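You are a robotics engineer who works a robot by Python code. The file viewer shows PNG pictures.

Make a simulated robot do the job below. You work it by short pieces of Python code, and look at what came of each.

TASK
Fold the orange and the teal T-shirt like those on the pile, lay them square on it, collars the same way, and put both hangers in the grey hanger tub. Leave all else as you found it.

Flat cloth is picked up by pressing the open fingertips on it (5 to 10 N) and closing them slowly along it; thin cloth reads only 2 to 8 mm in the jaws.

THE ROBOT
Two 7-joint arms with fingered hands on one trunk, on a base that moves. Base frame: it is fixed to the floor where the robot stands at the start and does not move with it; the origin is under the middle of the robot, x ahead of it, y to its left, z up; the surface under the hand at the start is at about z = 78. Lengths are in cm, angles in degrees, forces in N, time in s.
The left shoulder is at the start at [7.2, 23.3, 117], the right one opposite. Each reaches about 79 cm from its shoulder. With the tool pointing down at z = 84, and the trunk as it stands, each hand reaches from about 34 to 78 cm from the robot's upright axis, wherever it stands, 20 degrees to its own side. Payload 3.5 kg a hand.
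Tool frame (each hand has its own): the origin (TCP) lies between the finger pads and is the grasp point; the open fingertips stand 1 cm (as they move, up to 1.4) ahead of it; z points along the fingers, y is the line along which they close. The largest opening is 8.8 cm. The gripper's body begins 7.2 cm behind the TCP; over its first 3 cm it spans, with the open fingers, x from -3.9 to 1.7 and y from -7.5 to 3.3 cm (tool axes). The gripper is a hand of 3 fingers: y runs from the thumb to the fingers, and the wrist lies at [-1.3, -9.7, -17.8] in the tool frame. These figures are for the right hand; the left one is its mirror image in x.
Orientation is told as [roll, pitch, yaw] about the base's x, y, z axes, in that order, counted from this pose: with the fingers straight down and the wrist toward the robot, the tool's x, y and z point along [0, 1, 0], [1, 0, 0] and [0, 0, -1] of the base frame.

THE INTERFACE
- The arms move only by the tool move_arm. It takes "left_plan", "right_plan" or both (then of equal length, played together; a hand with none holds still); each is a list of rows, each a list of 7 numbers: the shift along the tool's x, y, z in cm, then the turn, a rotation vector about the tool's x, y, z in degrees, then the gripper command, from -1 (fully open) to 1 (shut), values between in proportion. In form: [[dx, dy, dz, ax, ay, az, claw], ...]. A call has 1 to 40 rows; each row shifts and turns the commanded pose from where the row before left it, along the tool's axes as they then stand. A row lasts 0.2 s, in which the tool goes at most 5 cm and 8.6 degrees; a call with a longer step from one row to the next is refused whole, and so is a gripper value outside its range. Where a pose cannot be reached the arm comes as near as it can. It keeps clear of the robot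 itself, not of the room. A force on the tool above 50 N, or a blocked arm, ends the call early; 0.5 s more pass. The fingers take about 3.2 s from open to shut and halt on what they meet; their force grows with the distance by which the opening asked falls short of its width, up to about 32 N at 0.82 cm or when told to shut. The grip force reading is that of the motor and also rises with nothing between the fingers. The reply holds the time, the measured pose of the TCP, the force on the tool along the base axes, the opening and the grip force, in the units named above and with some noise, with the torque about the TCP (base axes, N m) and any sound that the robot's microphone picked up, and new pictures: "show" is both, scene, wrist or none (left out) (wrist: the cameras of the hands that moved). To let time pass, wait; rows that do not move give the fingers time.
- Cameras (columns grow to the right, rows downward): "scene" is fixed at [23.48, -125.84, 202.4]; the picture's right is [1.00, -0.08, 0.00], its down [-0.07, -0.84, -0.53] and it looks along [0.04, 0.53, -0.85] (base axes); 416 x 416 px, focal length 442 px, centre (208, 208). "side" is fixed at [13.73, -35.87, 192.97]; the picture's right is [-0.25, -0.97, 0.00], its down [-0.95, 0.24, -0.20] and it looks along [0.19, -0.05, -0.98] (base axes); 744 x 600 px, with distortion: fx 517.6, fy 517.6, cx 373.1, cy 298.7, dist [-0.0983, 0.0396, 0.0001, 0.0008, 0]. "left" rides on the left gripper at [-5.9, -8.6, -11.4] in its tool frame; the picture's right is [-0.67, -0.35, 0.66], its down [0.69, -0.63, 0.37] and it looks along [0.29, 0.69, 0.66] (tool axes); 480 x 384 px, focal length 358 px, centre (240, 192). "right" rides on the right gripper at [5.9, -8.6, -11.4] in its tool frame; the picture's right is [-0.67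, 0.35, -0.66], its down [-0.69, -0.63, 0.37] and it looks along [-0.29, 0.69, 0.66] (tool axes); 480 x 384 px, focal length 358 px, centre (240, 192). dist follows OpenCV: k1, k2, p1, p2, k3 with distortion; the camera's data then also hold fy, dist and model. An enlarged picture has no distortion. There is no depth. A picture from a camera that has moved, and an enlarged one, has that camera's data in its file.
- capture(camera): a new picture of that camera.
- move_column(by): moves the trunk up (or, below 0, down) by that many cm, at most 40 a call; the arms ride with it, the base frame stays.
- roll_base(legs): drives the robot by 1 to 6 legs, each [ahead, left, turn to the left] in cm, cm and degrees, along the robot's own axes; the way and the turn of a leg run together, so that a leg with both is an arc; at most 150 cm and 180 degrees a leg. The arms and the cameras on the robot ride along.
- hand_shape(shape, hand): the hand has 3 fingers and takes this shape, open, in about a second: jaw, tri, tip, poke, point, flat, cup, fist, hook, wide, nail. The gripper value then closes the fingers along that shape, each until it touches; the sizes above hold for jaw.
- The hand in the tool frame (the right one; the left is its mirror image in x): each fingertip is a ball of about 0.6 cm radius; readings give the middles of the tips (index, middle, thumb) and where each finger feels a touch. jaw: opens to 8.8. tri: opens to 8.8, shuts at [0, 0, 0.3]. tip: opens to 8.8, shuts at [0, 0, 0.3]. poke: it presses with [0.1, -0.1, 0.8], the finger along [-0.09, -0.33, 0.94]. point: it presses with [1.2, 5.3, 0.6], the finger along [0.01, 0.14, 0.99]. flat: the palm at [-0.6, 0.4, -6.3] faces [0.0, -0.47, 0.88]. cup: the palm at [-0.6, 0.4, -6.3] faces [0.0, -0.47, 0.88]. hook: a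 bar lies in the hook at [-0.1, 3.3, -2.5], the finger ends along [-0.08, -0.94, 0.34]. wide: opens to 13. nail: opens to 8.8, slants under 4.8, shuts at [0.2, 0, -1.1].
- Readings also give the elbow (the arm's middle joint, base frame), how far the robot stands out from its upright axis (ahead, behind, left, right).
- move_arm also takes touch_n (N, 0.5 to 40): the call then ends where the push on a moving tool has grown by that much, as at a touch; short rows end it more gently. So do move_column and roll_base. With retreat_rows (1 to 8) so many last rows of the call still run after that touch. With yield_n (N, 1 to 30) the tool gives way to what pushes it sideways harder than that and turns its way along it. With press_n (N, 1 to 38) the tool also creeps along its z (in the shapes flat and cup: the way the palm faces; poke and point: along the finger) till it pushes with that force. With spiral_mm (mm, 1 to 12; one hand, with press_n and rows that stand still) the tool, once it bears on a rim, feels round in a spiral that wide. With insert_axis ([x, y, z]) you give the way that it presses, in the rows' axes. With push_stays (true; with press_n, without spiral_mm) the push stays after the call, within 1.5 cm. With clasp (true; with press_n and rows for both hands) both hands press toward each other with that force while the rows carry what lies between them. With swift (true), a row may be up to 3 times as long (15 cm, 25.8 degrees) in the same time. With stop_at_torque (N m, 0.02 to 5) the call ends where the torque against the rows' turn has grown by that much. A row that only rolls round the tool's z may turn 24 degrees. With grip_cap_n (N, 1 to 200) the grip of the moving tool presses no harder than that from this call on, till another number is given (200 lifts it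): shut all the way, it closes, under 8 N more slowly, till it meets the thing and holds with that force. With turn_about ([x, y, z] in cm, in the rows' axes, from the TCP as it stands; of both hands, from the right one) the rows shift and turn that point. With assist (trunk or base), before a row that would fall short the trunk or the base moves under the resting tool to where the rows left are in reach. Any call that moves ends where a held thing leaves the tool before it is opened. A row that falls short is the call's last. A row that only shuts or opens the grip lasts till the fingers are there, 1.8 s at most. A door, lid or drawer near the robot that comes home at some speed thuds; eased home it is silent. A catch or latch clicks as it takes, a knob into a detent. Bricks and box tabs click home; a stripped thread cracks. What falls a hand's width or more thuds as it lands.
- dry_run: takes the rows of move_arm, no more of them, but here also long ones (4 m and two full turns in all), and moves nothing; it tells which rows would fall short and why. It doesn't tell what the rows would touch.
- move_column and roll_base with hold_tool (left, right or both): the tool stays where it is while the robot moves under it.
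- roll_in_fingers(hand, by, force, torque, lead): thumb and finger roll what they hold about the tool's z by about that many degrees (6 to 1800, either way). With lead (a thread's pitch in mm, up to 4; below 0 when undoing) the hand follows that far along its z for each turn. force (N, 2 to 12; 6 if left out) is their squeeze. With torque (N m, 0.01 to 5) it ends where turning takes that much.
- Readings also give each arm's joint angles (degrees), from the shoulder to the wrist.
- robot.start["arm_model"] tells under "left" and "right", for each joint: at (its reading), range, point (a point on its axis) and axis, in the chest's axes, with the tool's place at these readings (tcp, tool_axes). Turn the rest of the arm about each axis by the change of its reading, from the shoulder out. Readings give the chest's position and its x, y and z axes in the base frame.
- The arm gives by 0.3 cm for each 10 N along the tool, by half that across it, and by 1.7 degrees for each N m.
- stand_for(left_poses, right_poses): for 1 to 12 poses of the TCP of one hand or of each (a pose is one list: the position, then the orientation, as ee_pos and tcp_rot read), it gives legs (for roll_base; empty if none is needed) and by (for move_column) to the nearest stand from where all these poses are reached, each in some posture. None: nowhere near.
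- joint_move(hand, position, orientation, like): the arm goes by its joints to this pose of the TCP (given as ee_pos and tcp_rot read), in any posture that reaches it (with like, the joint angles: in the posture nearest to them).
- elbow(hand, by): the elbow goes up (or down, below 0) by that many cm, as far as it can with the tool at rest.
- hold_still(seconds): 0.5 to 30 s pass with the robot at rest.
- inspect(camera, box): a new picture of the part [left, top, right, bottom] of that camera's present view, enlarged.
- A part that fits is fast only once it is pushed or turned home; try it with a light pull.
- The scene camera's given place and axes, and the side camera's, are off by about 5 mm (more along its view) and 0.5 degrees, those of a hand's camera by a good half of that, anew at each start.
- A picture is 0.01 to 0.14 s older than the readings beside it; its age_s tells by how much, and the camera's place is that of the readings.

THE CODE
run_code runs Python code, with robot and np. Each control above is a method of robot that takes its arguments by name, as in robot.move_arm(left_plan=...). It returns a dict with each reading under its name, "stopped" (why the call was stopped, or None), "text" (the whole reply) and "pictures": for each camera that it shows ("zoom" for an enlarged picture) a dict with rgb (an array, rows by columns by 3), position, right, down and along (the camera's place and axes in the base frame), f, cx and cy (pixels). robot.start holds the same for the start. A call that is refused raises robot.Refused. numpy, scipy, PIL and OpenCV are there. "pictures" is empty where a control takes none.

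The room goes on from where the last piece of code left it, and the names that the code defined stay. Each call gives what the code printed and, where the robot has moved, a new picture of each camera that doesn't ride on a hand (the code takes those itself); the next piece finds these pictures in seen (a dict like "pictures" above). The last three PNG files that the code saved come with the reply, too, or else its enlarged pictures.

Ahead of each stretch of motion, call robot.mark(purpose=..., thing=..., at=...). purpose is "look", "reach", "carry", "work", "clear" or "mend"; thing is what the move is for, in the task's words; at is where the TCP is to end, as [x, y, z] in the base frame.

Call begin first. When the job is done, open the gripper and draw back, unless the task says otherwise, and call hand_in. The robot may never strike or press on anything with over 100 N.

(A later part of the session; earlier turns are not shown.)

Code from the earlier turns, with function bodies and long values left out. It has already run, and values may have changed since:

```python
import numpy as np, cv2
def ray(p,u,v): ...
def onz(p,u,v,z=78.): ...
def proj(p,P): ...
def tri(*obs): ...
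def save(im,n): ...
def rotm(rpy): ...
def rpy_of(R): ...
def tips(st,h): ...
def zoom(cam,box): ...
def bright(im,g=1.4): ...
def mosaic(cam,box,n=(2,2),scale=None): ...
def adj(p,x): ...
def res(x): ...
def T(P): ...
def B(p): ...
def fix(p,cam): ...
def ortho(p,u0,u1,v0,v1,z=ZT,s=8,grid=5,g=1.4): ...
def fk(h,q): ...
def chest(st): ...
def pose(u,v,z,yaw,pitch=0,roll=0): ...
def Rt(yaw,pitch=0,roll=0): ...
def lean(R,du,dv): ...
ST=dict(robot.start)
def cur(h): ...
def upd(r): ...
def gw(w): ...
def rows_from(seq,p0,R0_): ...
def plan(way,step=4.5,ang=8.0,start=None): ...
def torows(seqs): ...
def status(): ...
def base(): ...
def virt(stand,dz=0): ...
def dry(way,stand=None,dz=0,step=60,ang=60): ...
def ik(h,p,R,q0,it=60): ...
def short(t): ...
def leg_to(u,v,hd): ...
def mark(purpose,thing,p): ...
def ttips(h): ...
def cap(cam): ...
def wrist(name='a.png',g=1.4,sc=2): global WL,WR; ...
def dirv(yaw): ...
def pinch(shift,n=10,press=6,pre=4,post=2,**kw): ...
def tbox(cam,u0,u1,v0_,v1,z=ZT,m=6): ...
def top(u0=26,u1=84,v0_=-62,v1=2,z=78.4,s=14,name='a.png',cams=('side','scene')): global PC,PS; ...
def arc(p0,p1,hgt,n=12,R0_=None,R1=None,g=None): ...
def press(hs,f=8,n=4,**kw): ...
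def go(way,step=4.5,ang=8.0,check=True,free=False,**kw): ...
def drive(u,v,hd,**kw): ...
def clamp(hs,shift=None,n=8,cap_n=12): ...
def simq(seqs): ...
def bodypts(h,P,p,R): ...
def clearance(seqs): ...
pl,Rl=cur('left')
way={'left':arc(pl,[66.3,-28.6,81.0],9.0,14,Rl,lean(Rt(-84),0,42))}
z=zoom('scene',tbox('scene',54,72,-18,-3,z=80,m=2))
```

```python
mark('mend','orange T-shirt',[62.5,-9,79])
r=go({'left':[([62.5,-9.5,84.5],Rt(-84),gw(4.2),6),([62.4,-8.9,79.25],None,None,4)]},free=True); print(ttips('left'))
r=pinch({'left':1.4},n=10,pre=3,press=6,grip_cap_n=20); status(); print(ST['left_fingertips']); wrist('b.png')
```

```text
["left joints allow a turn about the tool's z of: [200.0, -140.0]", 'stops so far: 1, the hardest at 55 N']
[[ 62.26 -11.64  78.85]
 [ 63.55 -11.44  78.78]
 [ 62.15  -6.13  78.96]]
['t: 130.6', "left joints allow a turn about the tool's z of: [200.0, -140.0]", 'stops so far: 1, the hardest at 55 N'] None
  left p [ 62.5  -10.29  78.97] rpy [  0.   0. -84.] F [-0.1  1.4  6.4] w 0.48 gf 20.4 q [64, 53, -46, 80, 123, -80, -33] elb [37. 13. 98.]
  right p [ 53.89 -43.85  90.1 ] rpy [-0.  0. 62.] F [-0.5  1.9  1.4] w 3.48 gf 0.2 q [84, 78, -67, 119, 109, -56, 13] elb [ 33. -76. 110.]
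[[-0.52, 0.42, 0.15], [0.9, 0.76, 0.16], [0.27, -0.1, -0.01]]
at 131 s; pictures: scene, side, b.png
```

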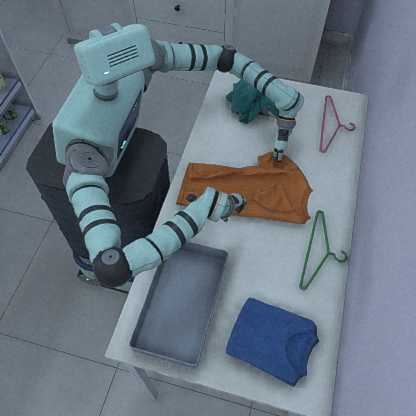

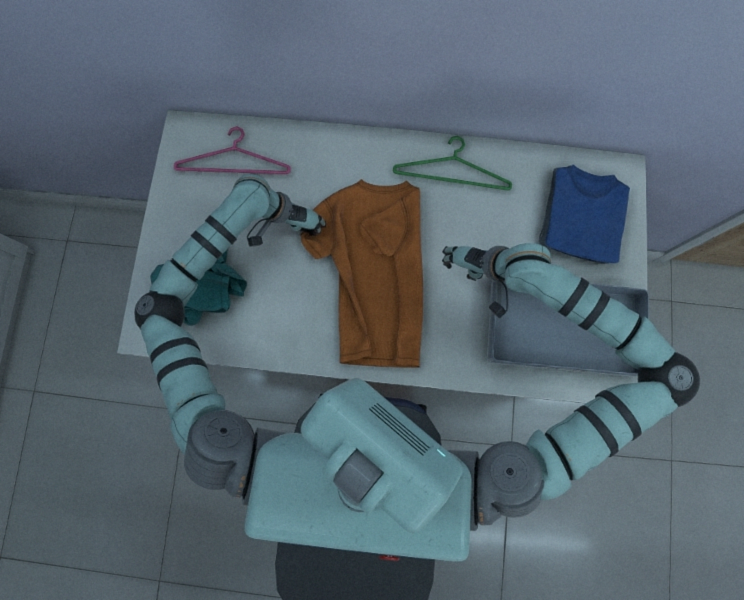

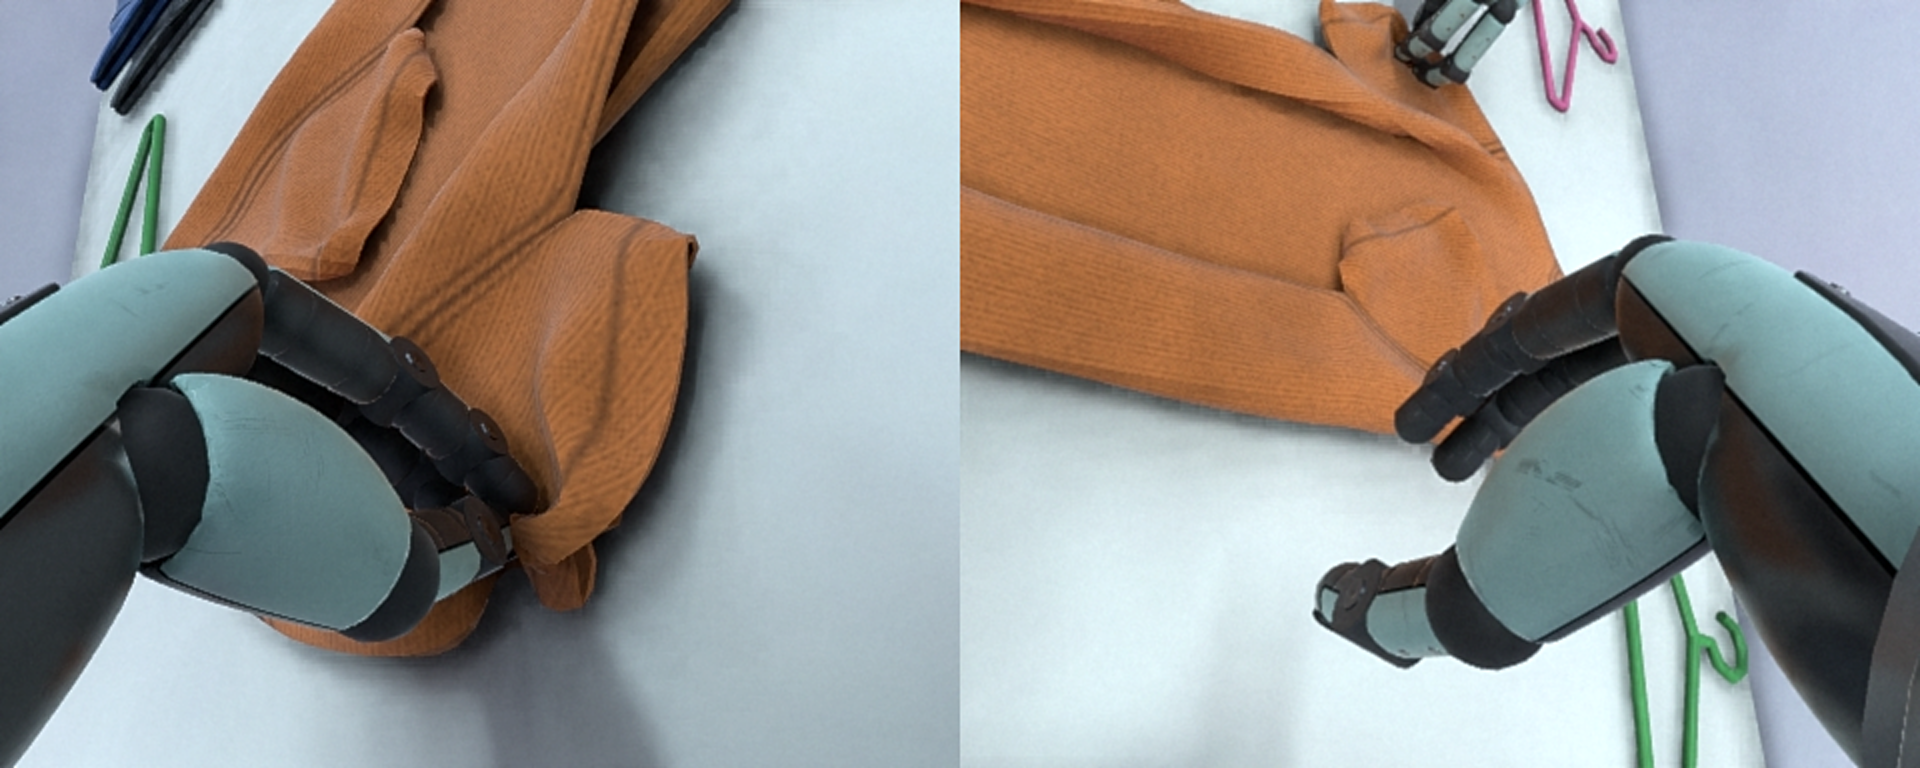

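```python
z=zoom('left',[180,200,320,330]); save(cv2.resize(bright(z['rgb'],2.0),None,fx=2,fy=2,interpolation=cv2.INTER_CUBIC),'b.png')
z=zoom('right',[190,0,290,70]); save(cv2.resize(bright(z['rgb'],1.8),None,fx=2,fy=2,interpolation=cv2.INTER_CUBIC),'a.png')
z=zoom('side',tbox('side',57,68,-15,-5,z=79,m=2)); save(bright(z['rgb'],2.0),'c.png')
```

```text
at 132 s; pictures: b.png, a.png, c.png
```

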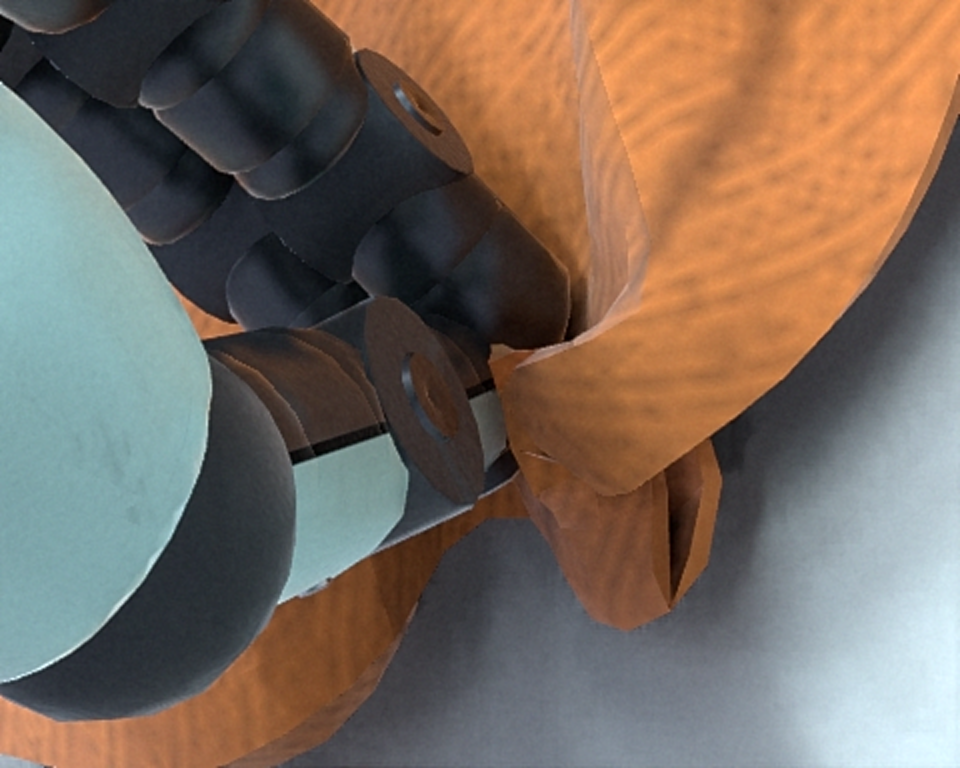

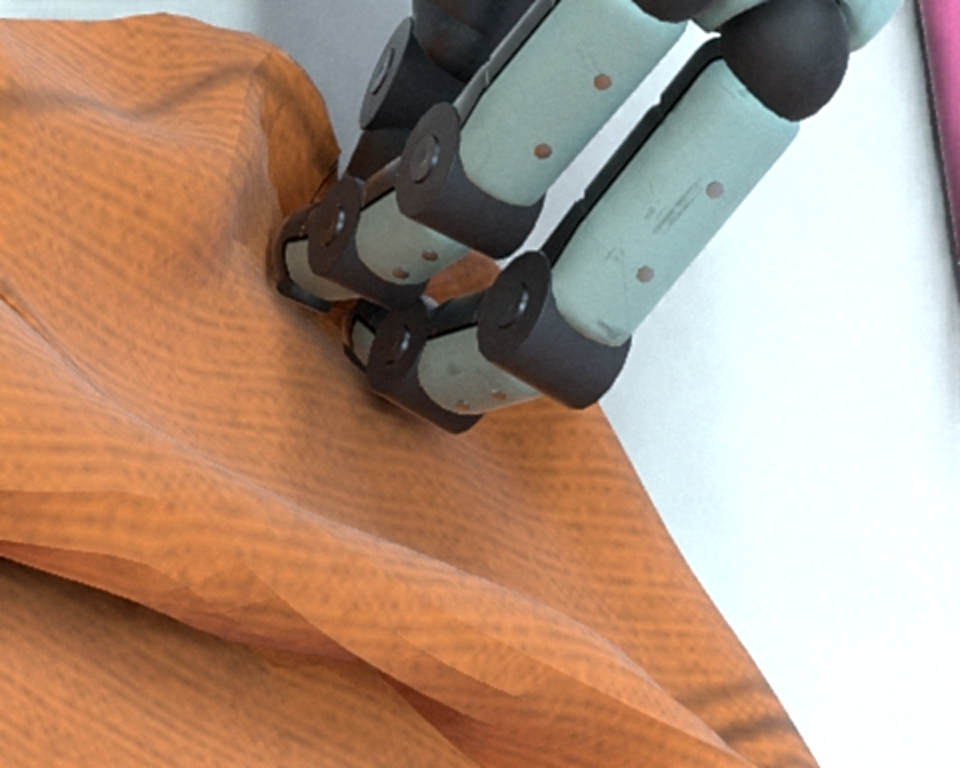

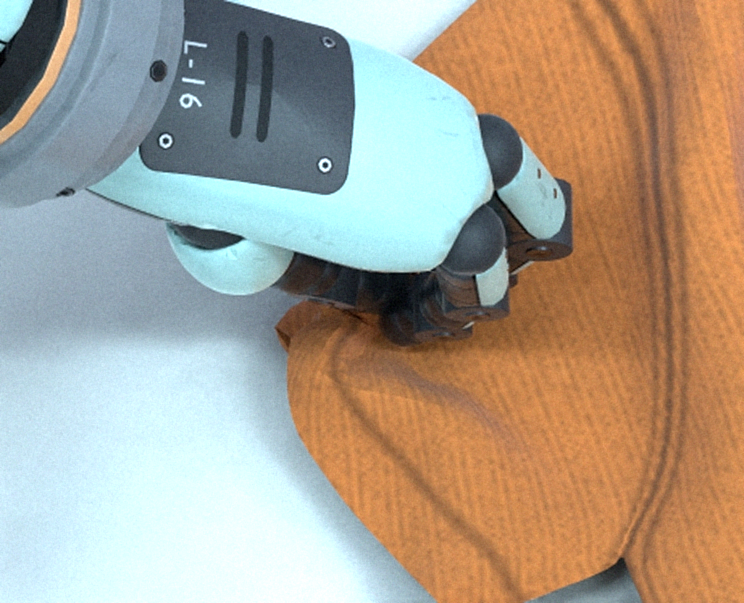

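```python
try:
    r=go({'left':[([62.6,-10.3,82.5],None,None,4)]})
except RuntimeError as e: print(e)
status(); wrist('b.png')
z=zoom('scene',tbox('scene',54,72,-18,-3,z=80,m=2)); save(cv2.resize(bright(z['rgb'],1.5),None,fx=2,fy=2,interpolation=cv2.INTER_CUBIC),'c.png'); ZC=fix(z,'scene')
z=zoom('side',tbox('side',54,70,-17,-4,z=79,m=2)); save(bright(z['rgb'],2.0),'a.png'); ZS=fix(z,'side')
```

```text
["left joints allow a turn about the tool's z of: [70.0, -140.0]", 'stops so far: 1, the hardest at 55 N']
  left p [ 62.66 -10.29  82.26] rpy [  0.   0. -84.] F [0.4 0.9 0.8] w 0.44 gf 20.4 q [67, 55, -46, 82, 126, -83, -29] elb [38. 14. 99.]
  right p [ 53.94 -43.84  90.08] rpy [-0.  0. 62.] F [-0.3  1.7  1.5] w 3.48 gf 0.1 q [84, 78, -67, 119, 109, -56, 14] elb [ 33. -76. 110.]
at 133 s; pictures: scene, side, b.png, c.png, a.png
```

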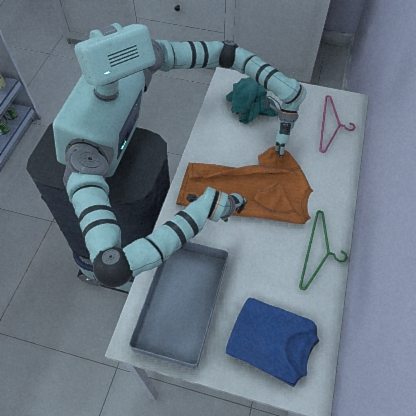

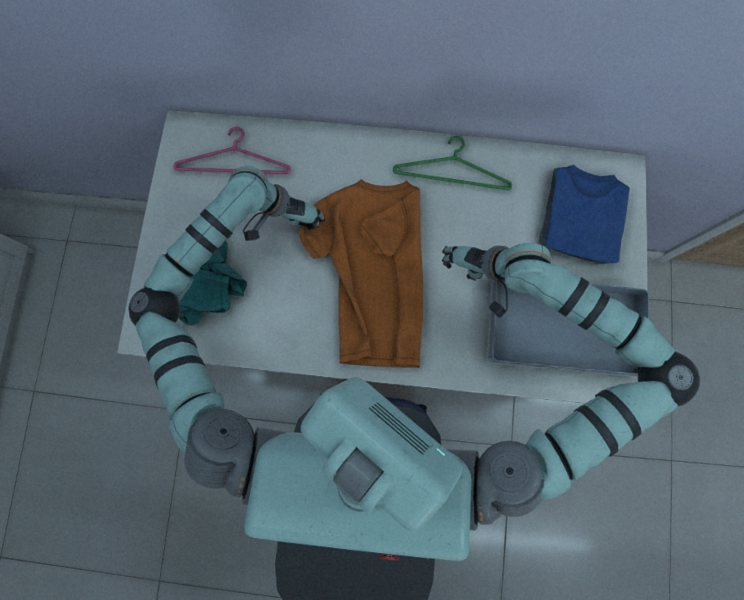

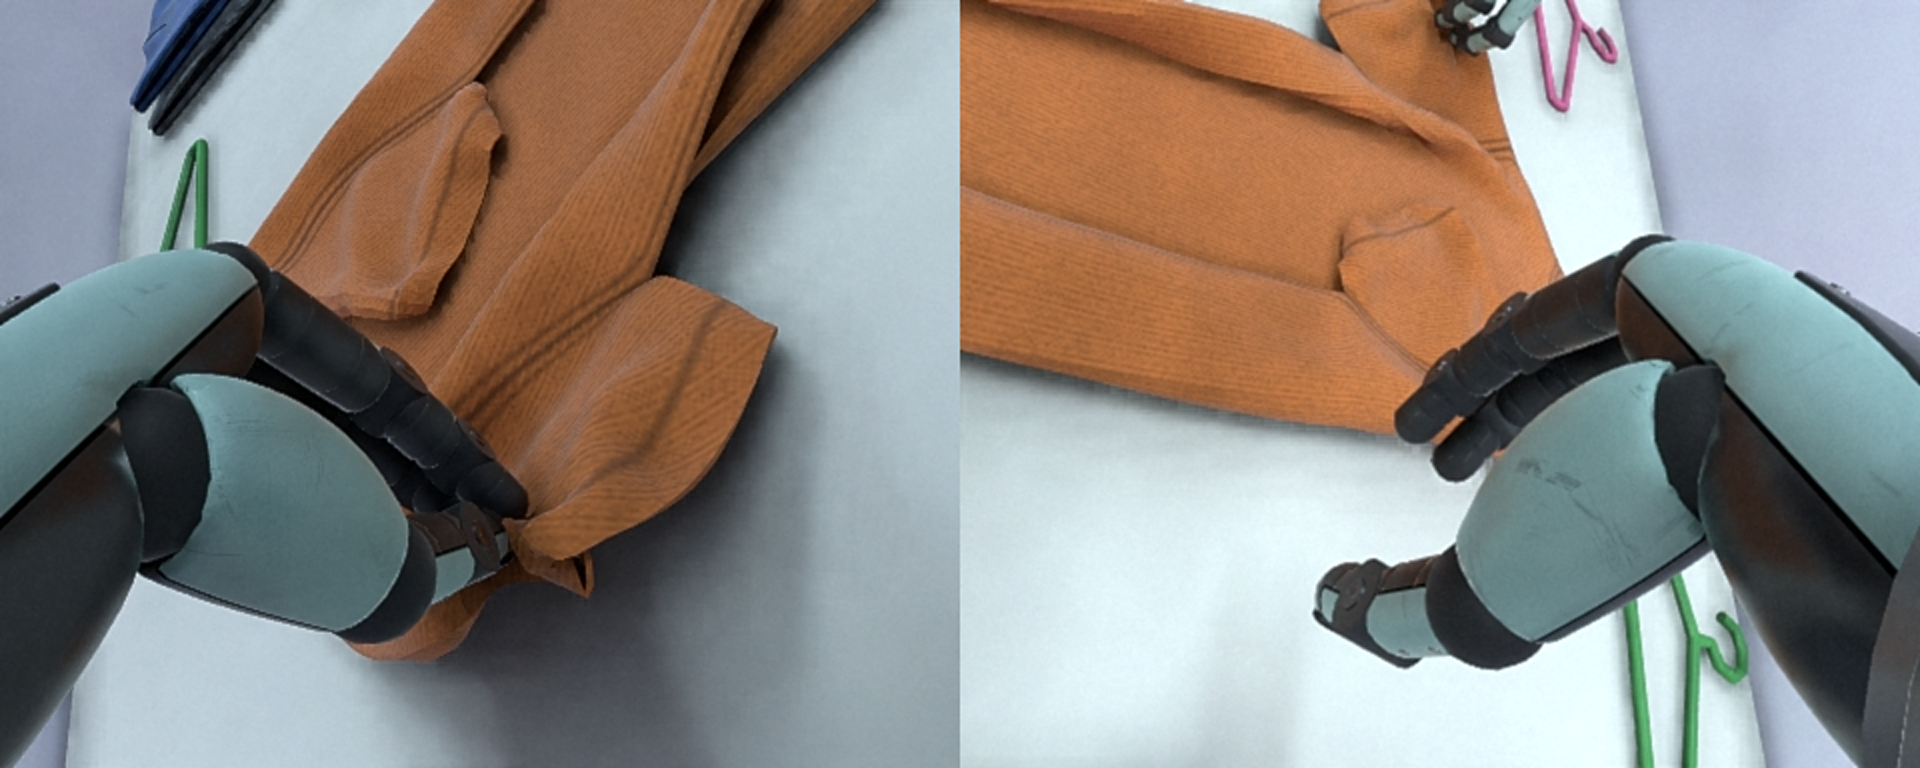

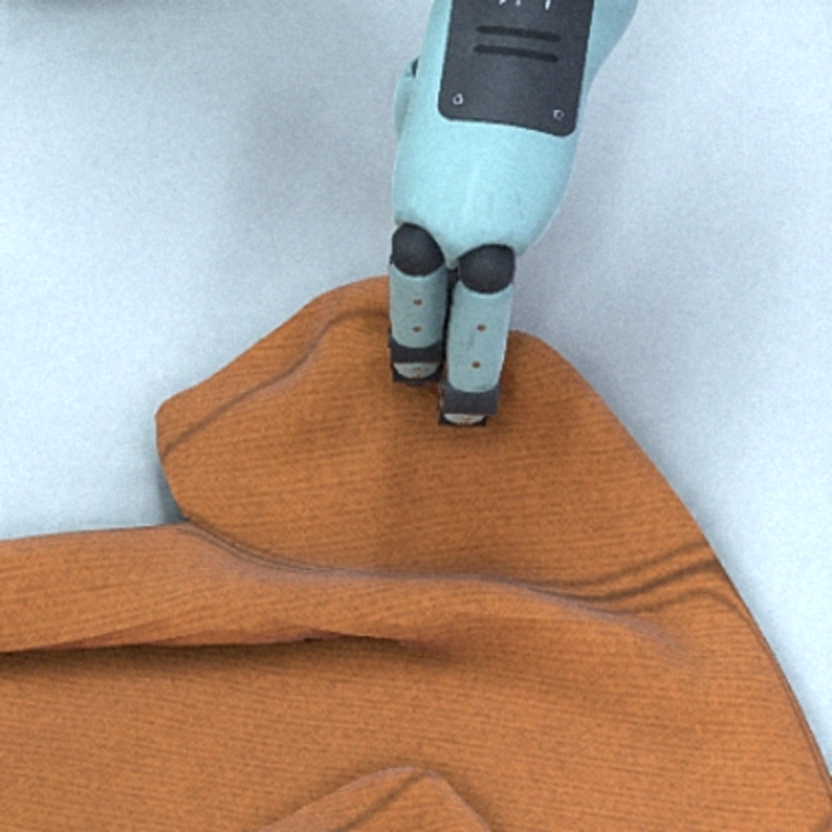

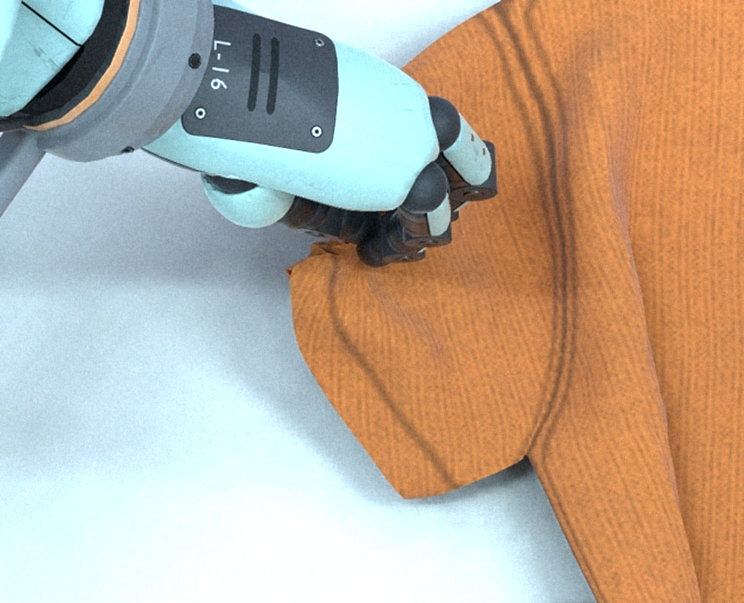

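```python
pl,Rl=cur('left')
mark('work','orange T-shirt',[66,-27.8,81])
a=arc([62.5,-10.3,79.2],[66.0,-27.8,81.0],8.3,15,Rl,lean(Rt(-84),0,46))[2:]
r=go({'left':a}); status(); wrist('b.png'); top(v0_=-50,v1=4)
```

```text
["left joints allow a turn about the tool's z of: [0.0, -50.0]", 'stops so far: 1, the hardest at 55 N']
  left p [ 66.32 -27.88  80.94] rpy [  6.  46. -81.] F [0.8 2.4 1.4] w 0.33 gf 19.9 q [101, 0, -73, 20, 110, -104, -12] elb [ 43. -18. 104.]
  right p [ 53.95 -43.86  90.07] rpy [-0.  0. 62.] F [-0.4  2.   0.7] w 3.48 gf 0.1 q [84, 78, -67, 119, 109, -57, 14] elb [ 33. -76. 110.]
at 137 s; pictures: scene, side, b.png, a.png
```

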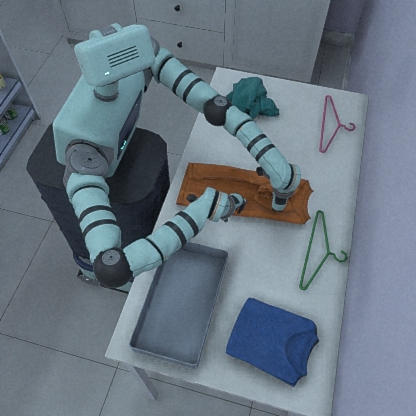

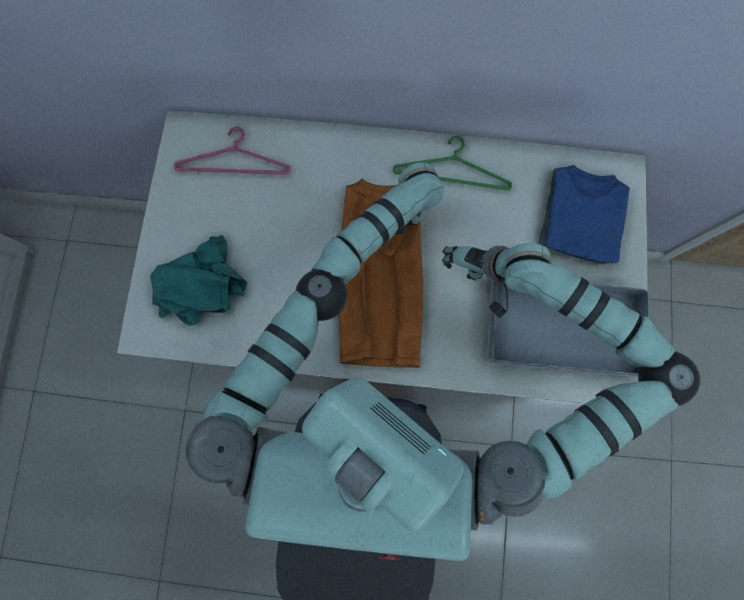

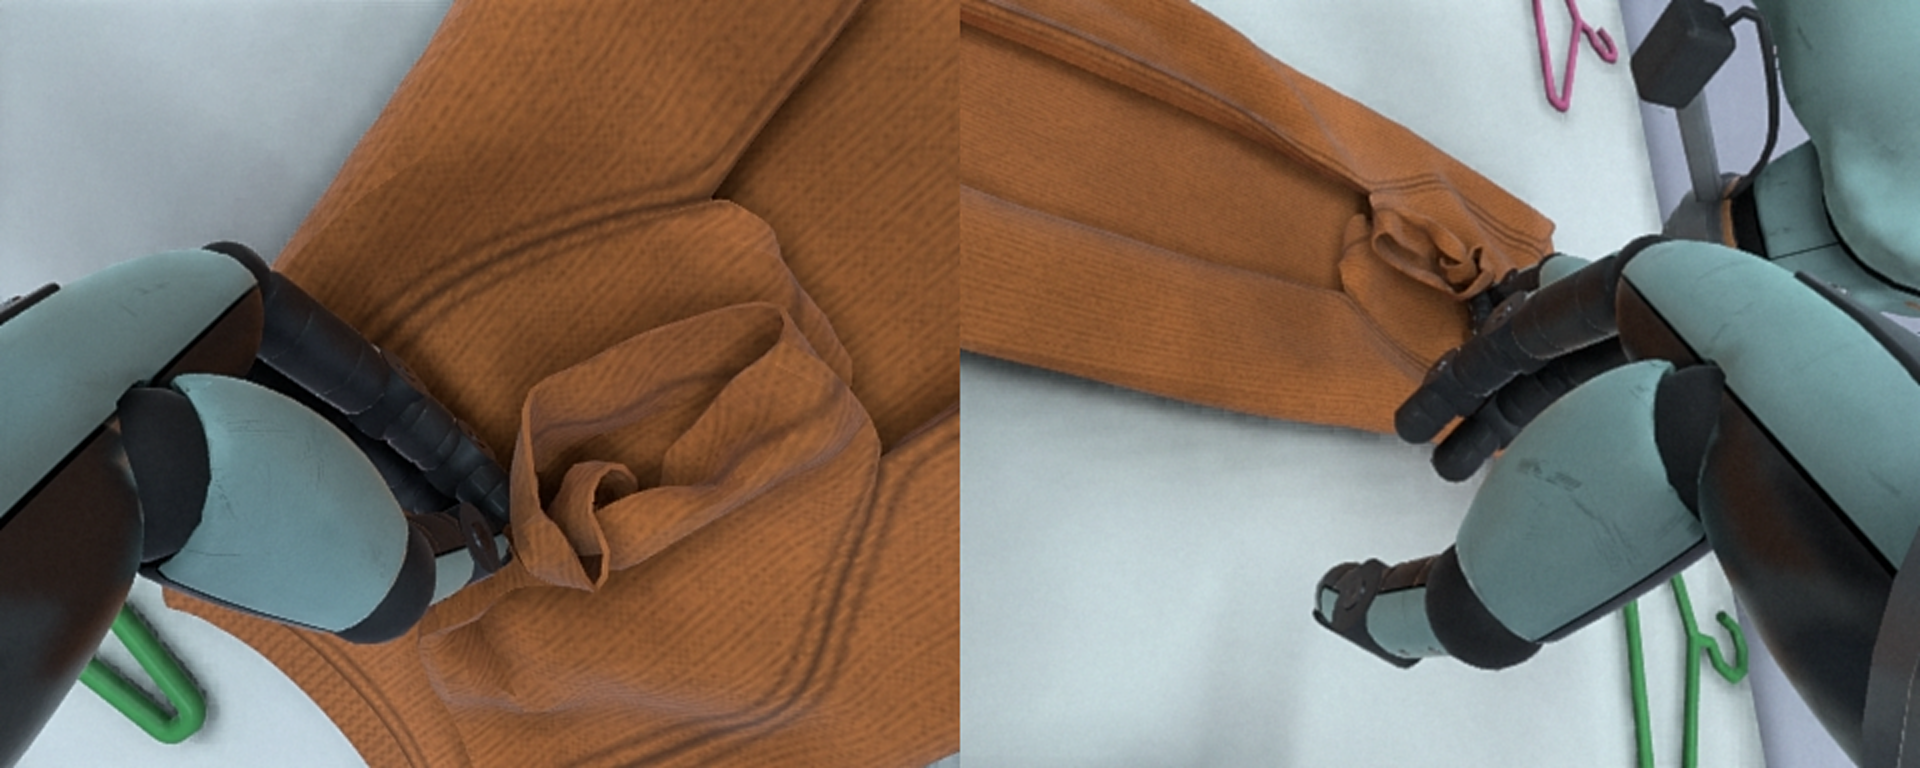

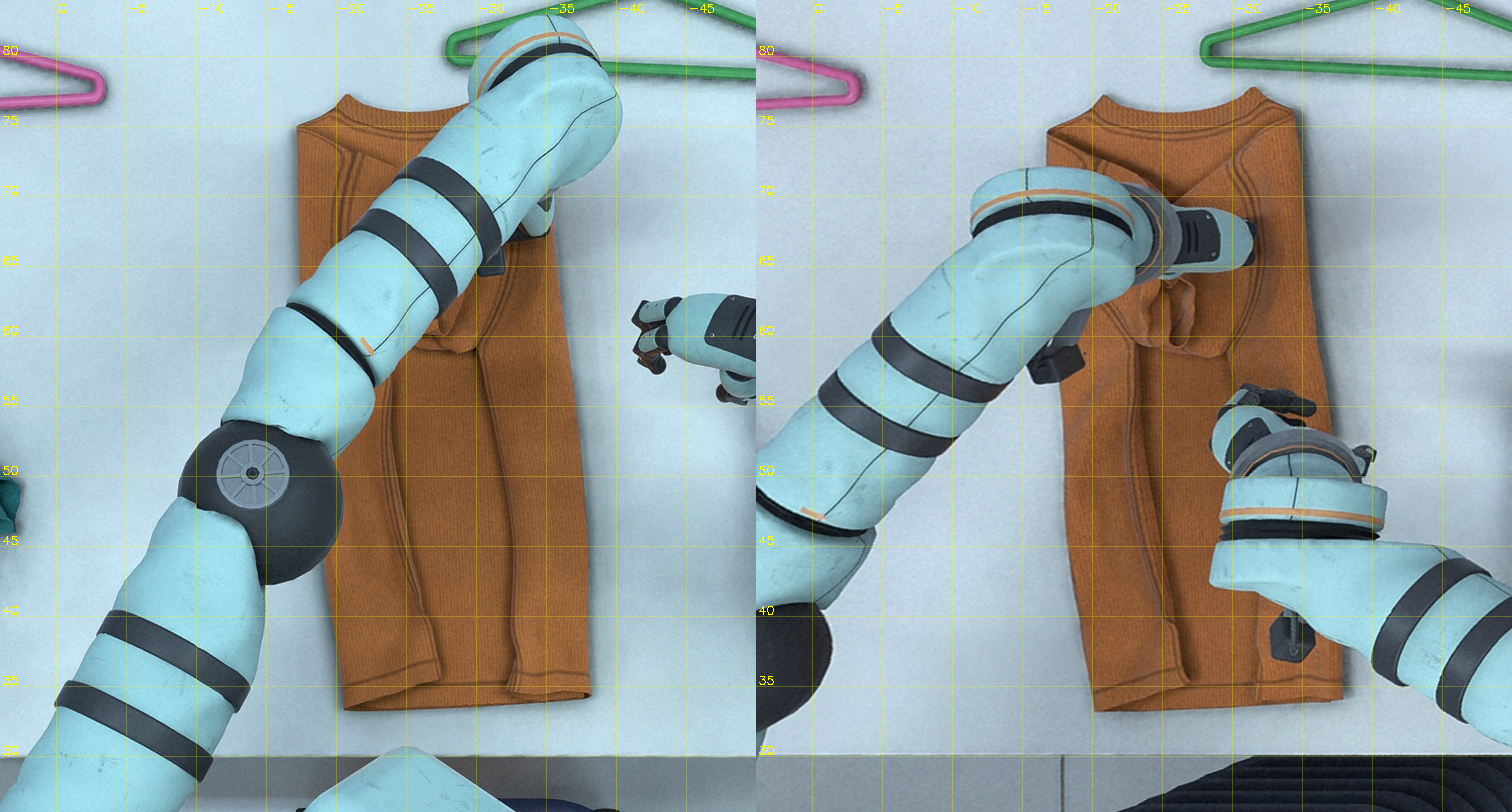

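```python
mark('clear','orange T-shirt',[63,-21,87])
r=go({'left':[([65.6,-28.6,81.0],None,None,2),([65.0,-29.2,81.5],lean(Rt(-82),0,42),gw(2.2),5),([64,-30.5,85.5],lean(Rt(-75),0,30),None,2),([62.5,-22,87],Rt(-40),gw(3.0))]},free=True); status(); wrist('b.png'); top(v0_=-50,v1=4)
z=zoom('scene',tbox('scene',54,74,-36,-18,z=80,m=2)); save(cv2.resize(bright(z['rgb'],1.5),None,fx=2,fy=2,interpolation=cv2.INTER_CUBIC),'c.png'); ZC=fix(z,'scene')
```

```text
["left joints allow a turn about the tool's z of: [120.0, -130.0]", 'stops so far: 1, the hardest at 55 N']
  left p [ 62.2  -21.78  87.09] rpy [  0.  -0. -40.] F [0.1 0.4 1.5] w 2.77 gf 0.1 q [83, 53, -63, 103, 85, -69, 50] elb [ 41.  11. 104.]
  right p [ 53.94 -43.86  90.07] rpy [-0.  0. 62.] F [-0.3  2.1  2.3] w 3.48 gf 0.1 q [84, 78, -67, 119, 109, -57, 14] elb [ 33. -76. 110.]
at 141 s; pictures: scene, side, b.png, a.png, c.png
```

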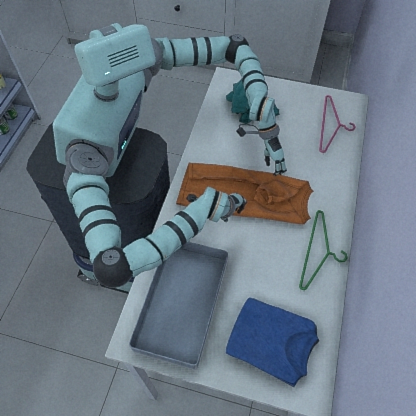

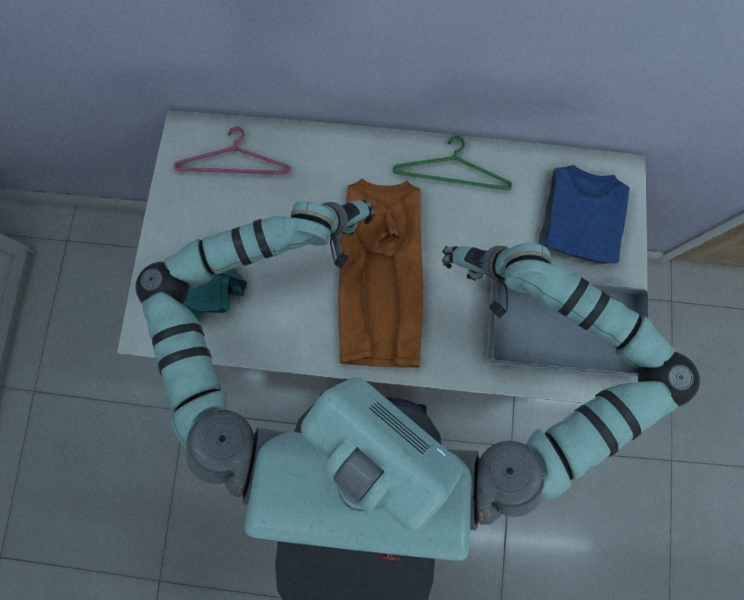

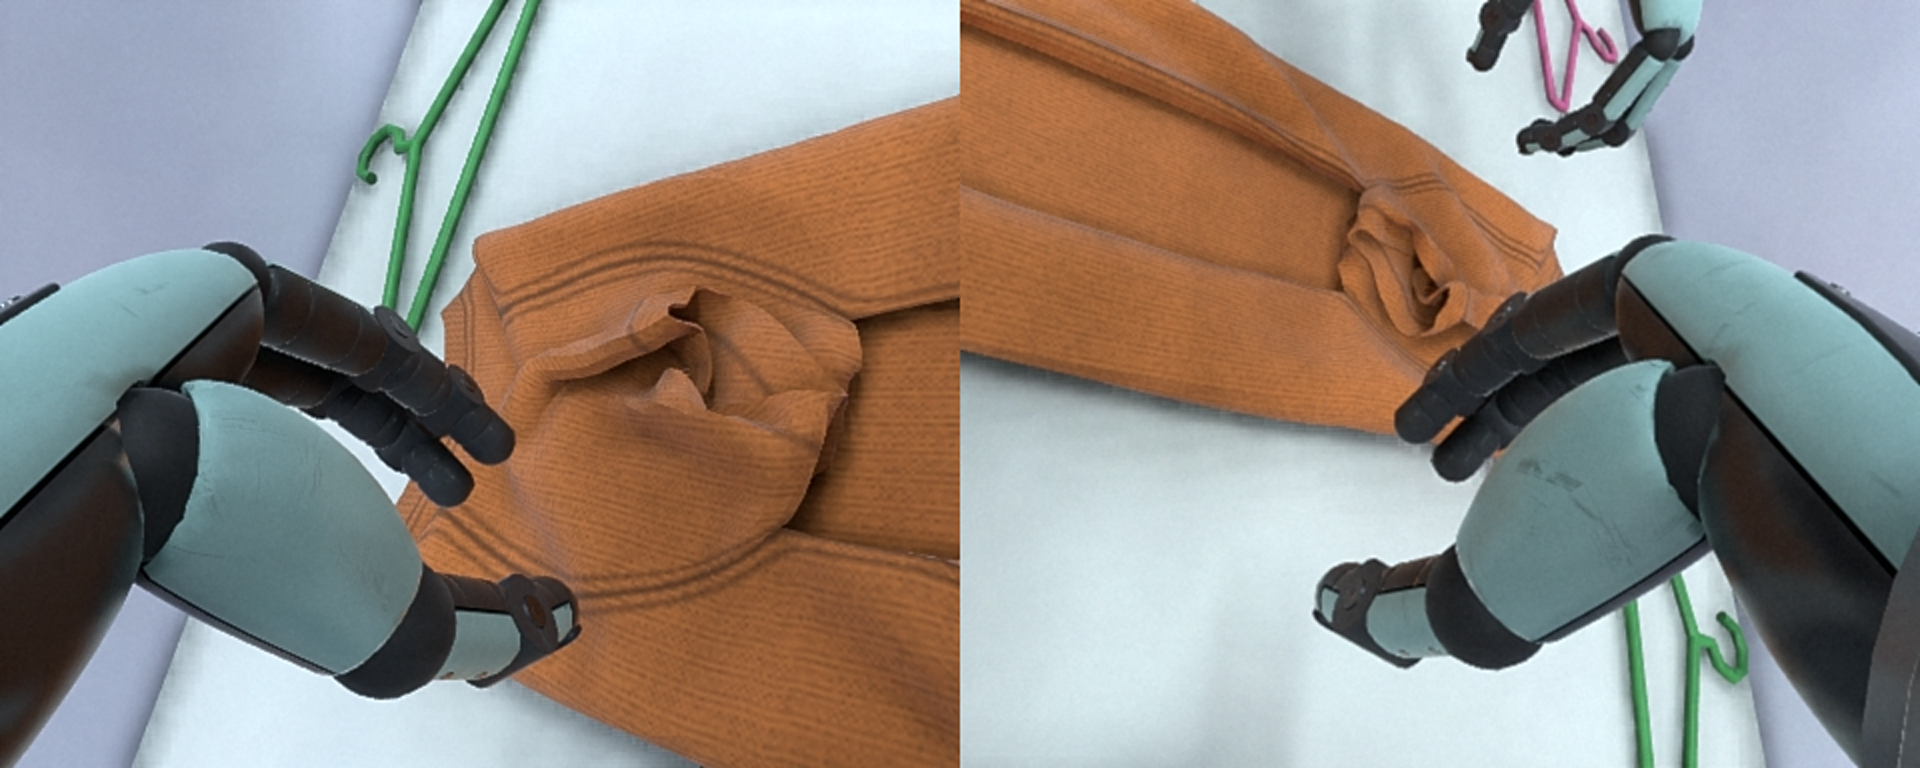

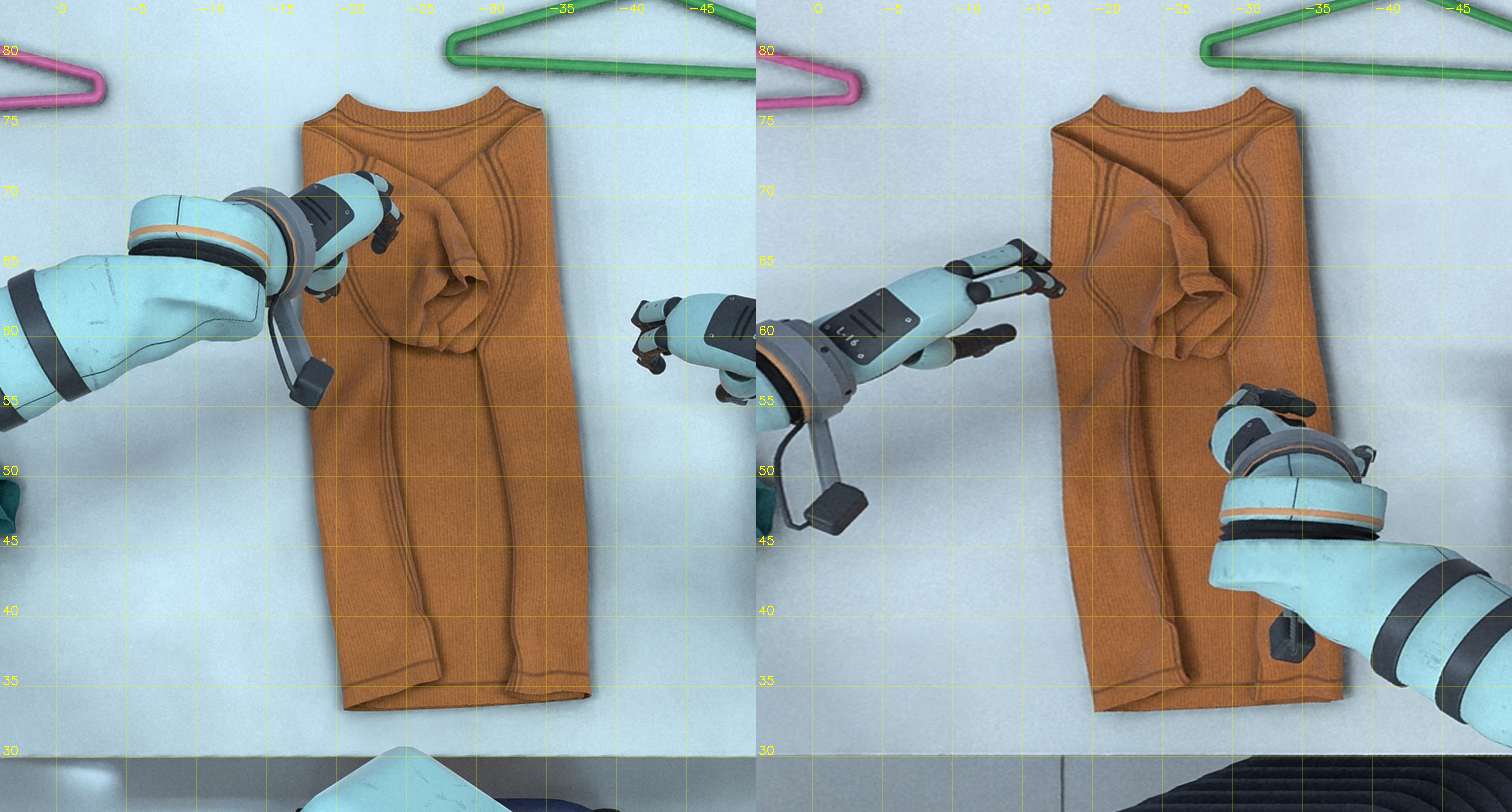

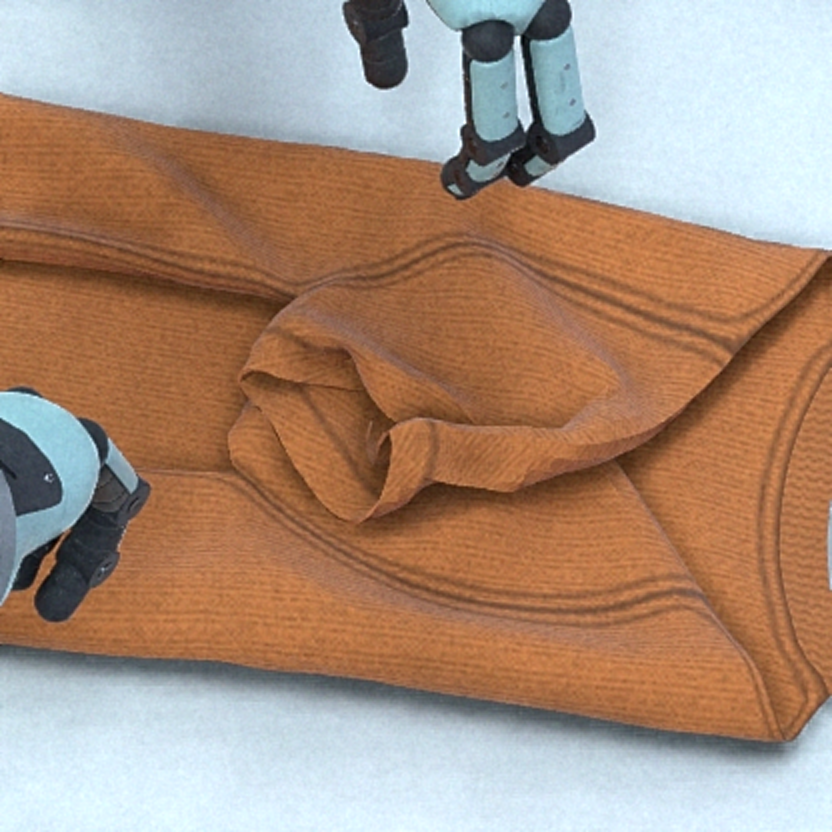

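```python
mark('work','orange T-shirt',[63,-27.3,80])
d=dirv(-96); p0=np.array([63.8,-23.3,0])
r=go({'left':[(p0+[0,0,84],Rt(-85),gw(1.3)),(p0+[0,0,79.85],Rt(-96),None,3),(p0+d*3.75+[0,0,79.9],None,-1.,10),(None,None,None,1),(p0+d*3.75+[-1,0,86],None,None,2)]},free=True,grip_cap_n=12)
status(); wrist('b.png'); top(v0_=-50,v1=4)
```

```text
["left joints allow a turn about the tool's z of: [50.0, -170.0]", 'stops so far: 1, the hardest at 55 N']
  left p [ 62.47 -27.    85.87] rpy [  0.   0. -96.] F [-1.1  1.3  1. ] w 8.7 gf 0.0 q [84, 36, -57, 73, 126, -83, -25] elb [ 44.   3. 102.]
  right p [ 53.93 -43.9   90.03] rpy [-0.  0. 62.] F [-0.2  2.   2.8] w 3.48 gf 0.0 q [84, 78, -67, 119, 109, -56, 13] elb [ 33. -76. 110.]
at 146 s; pictures: scene, side, b.png, a.png
```

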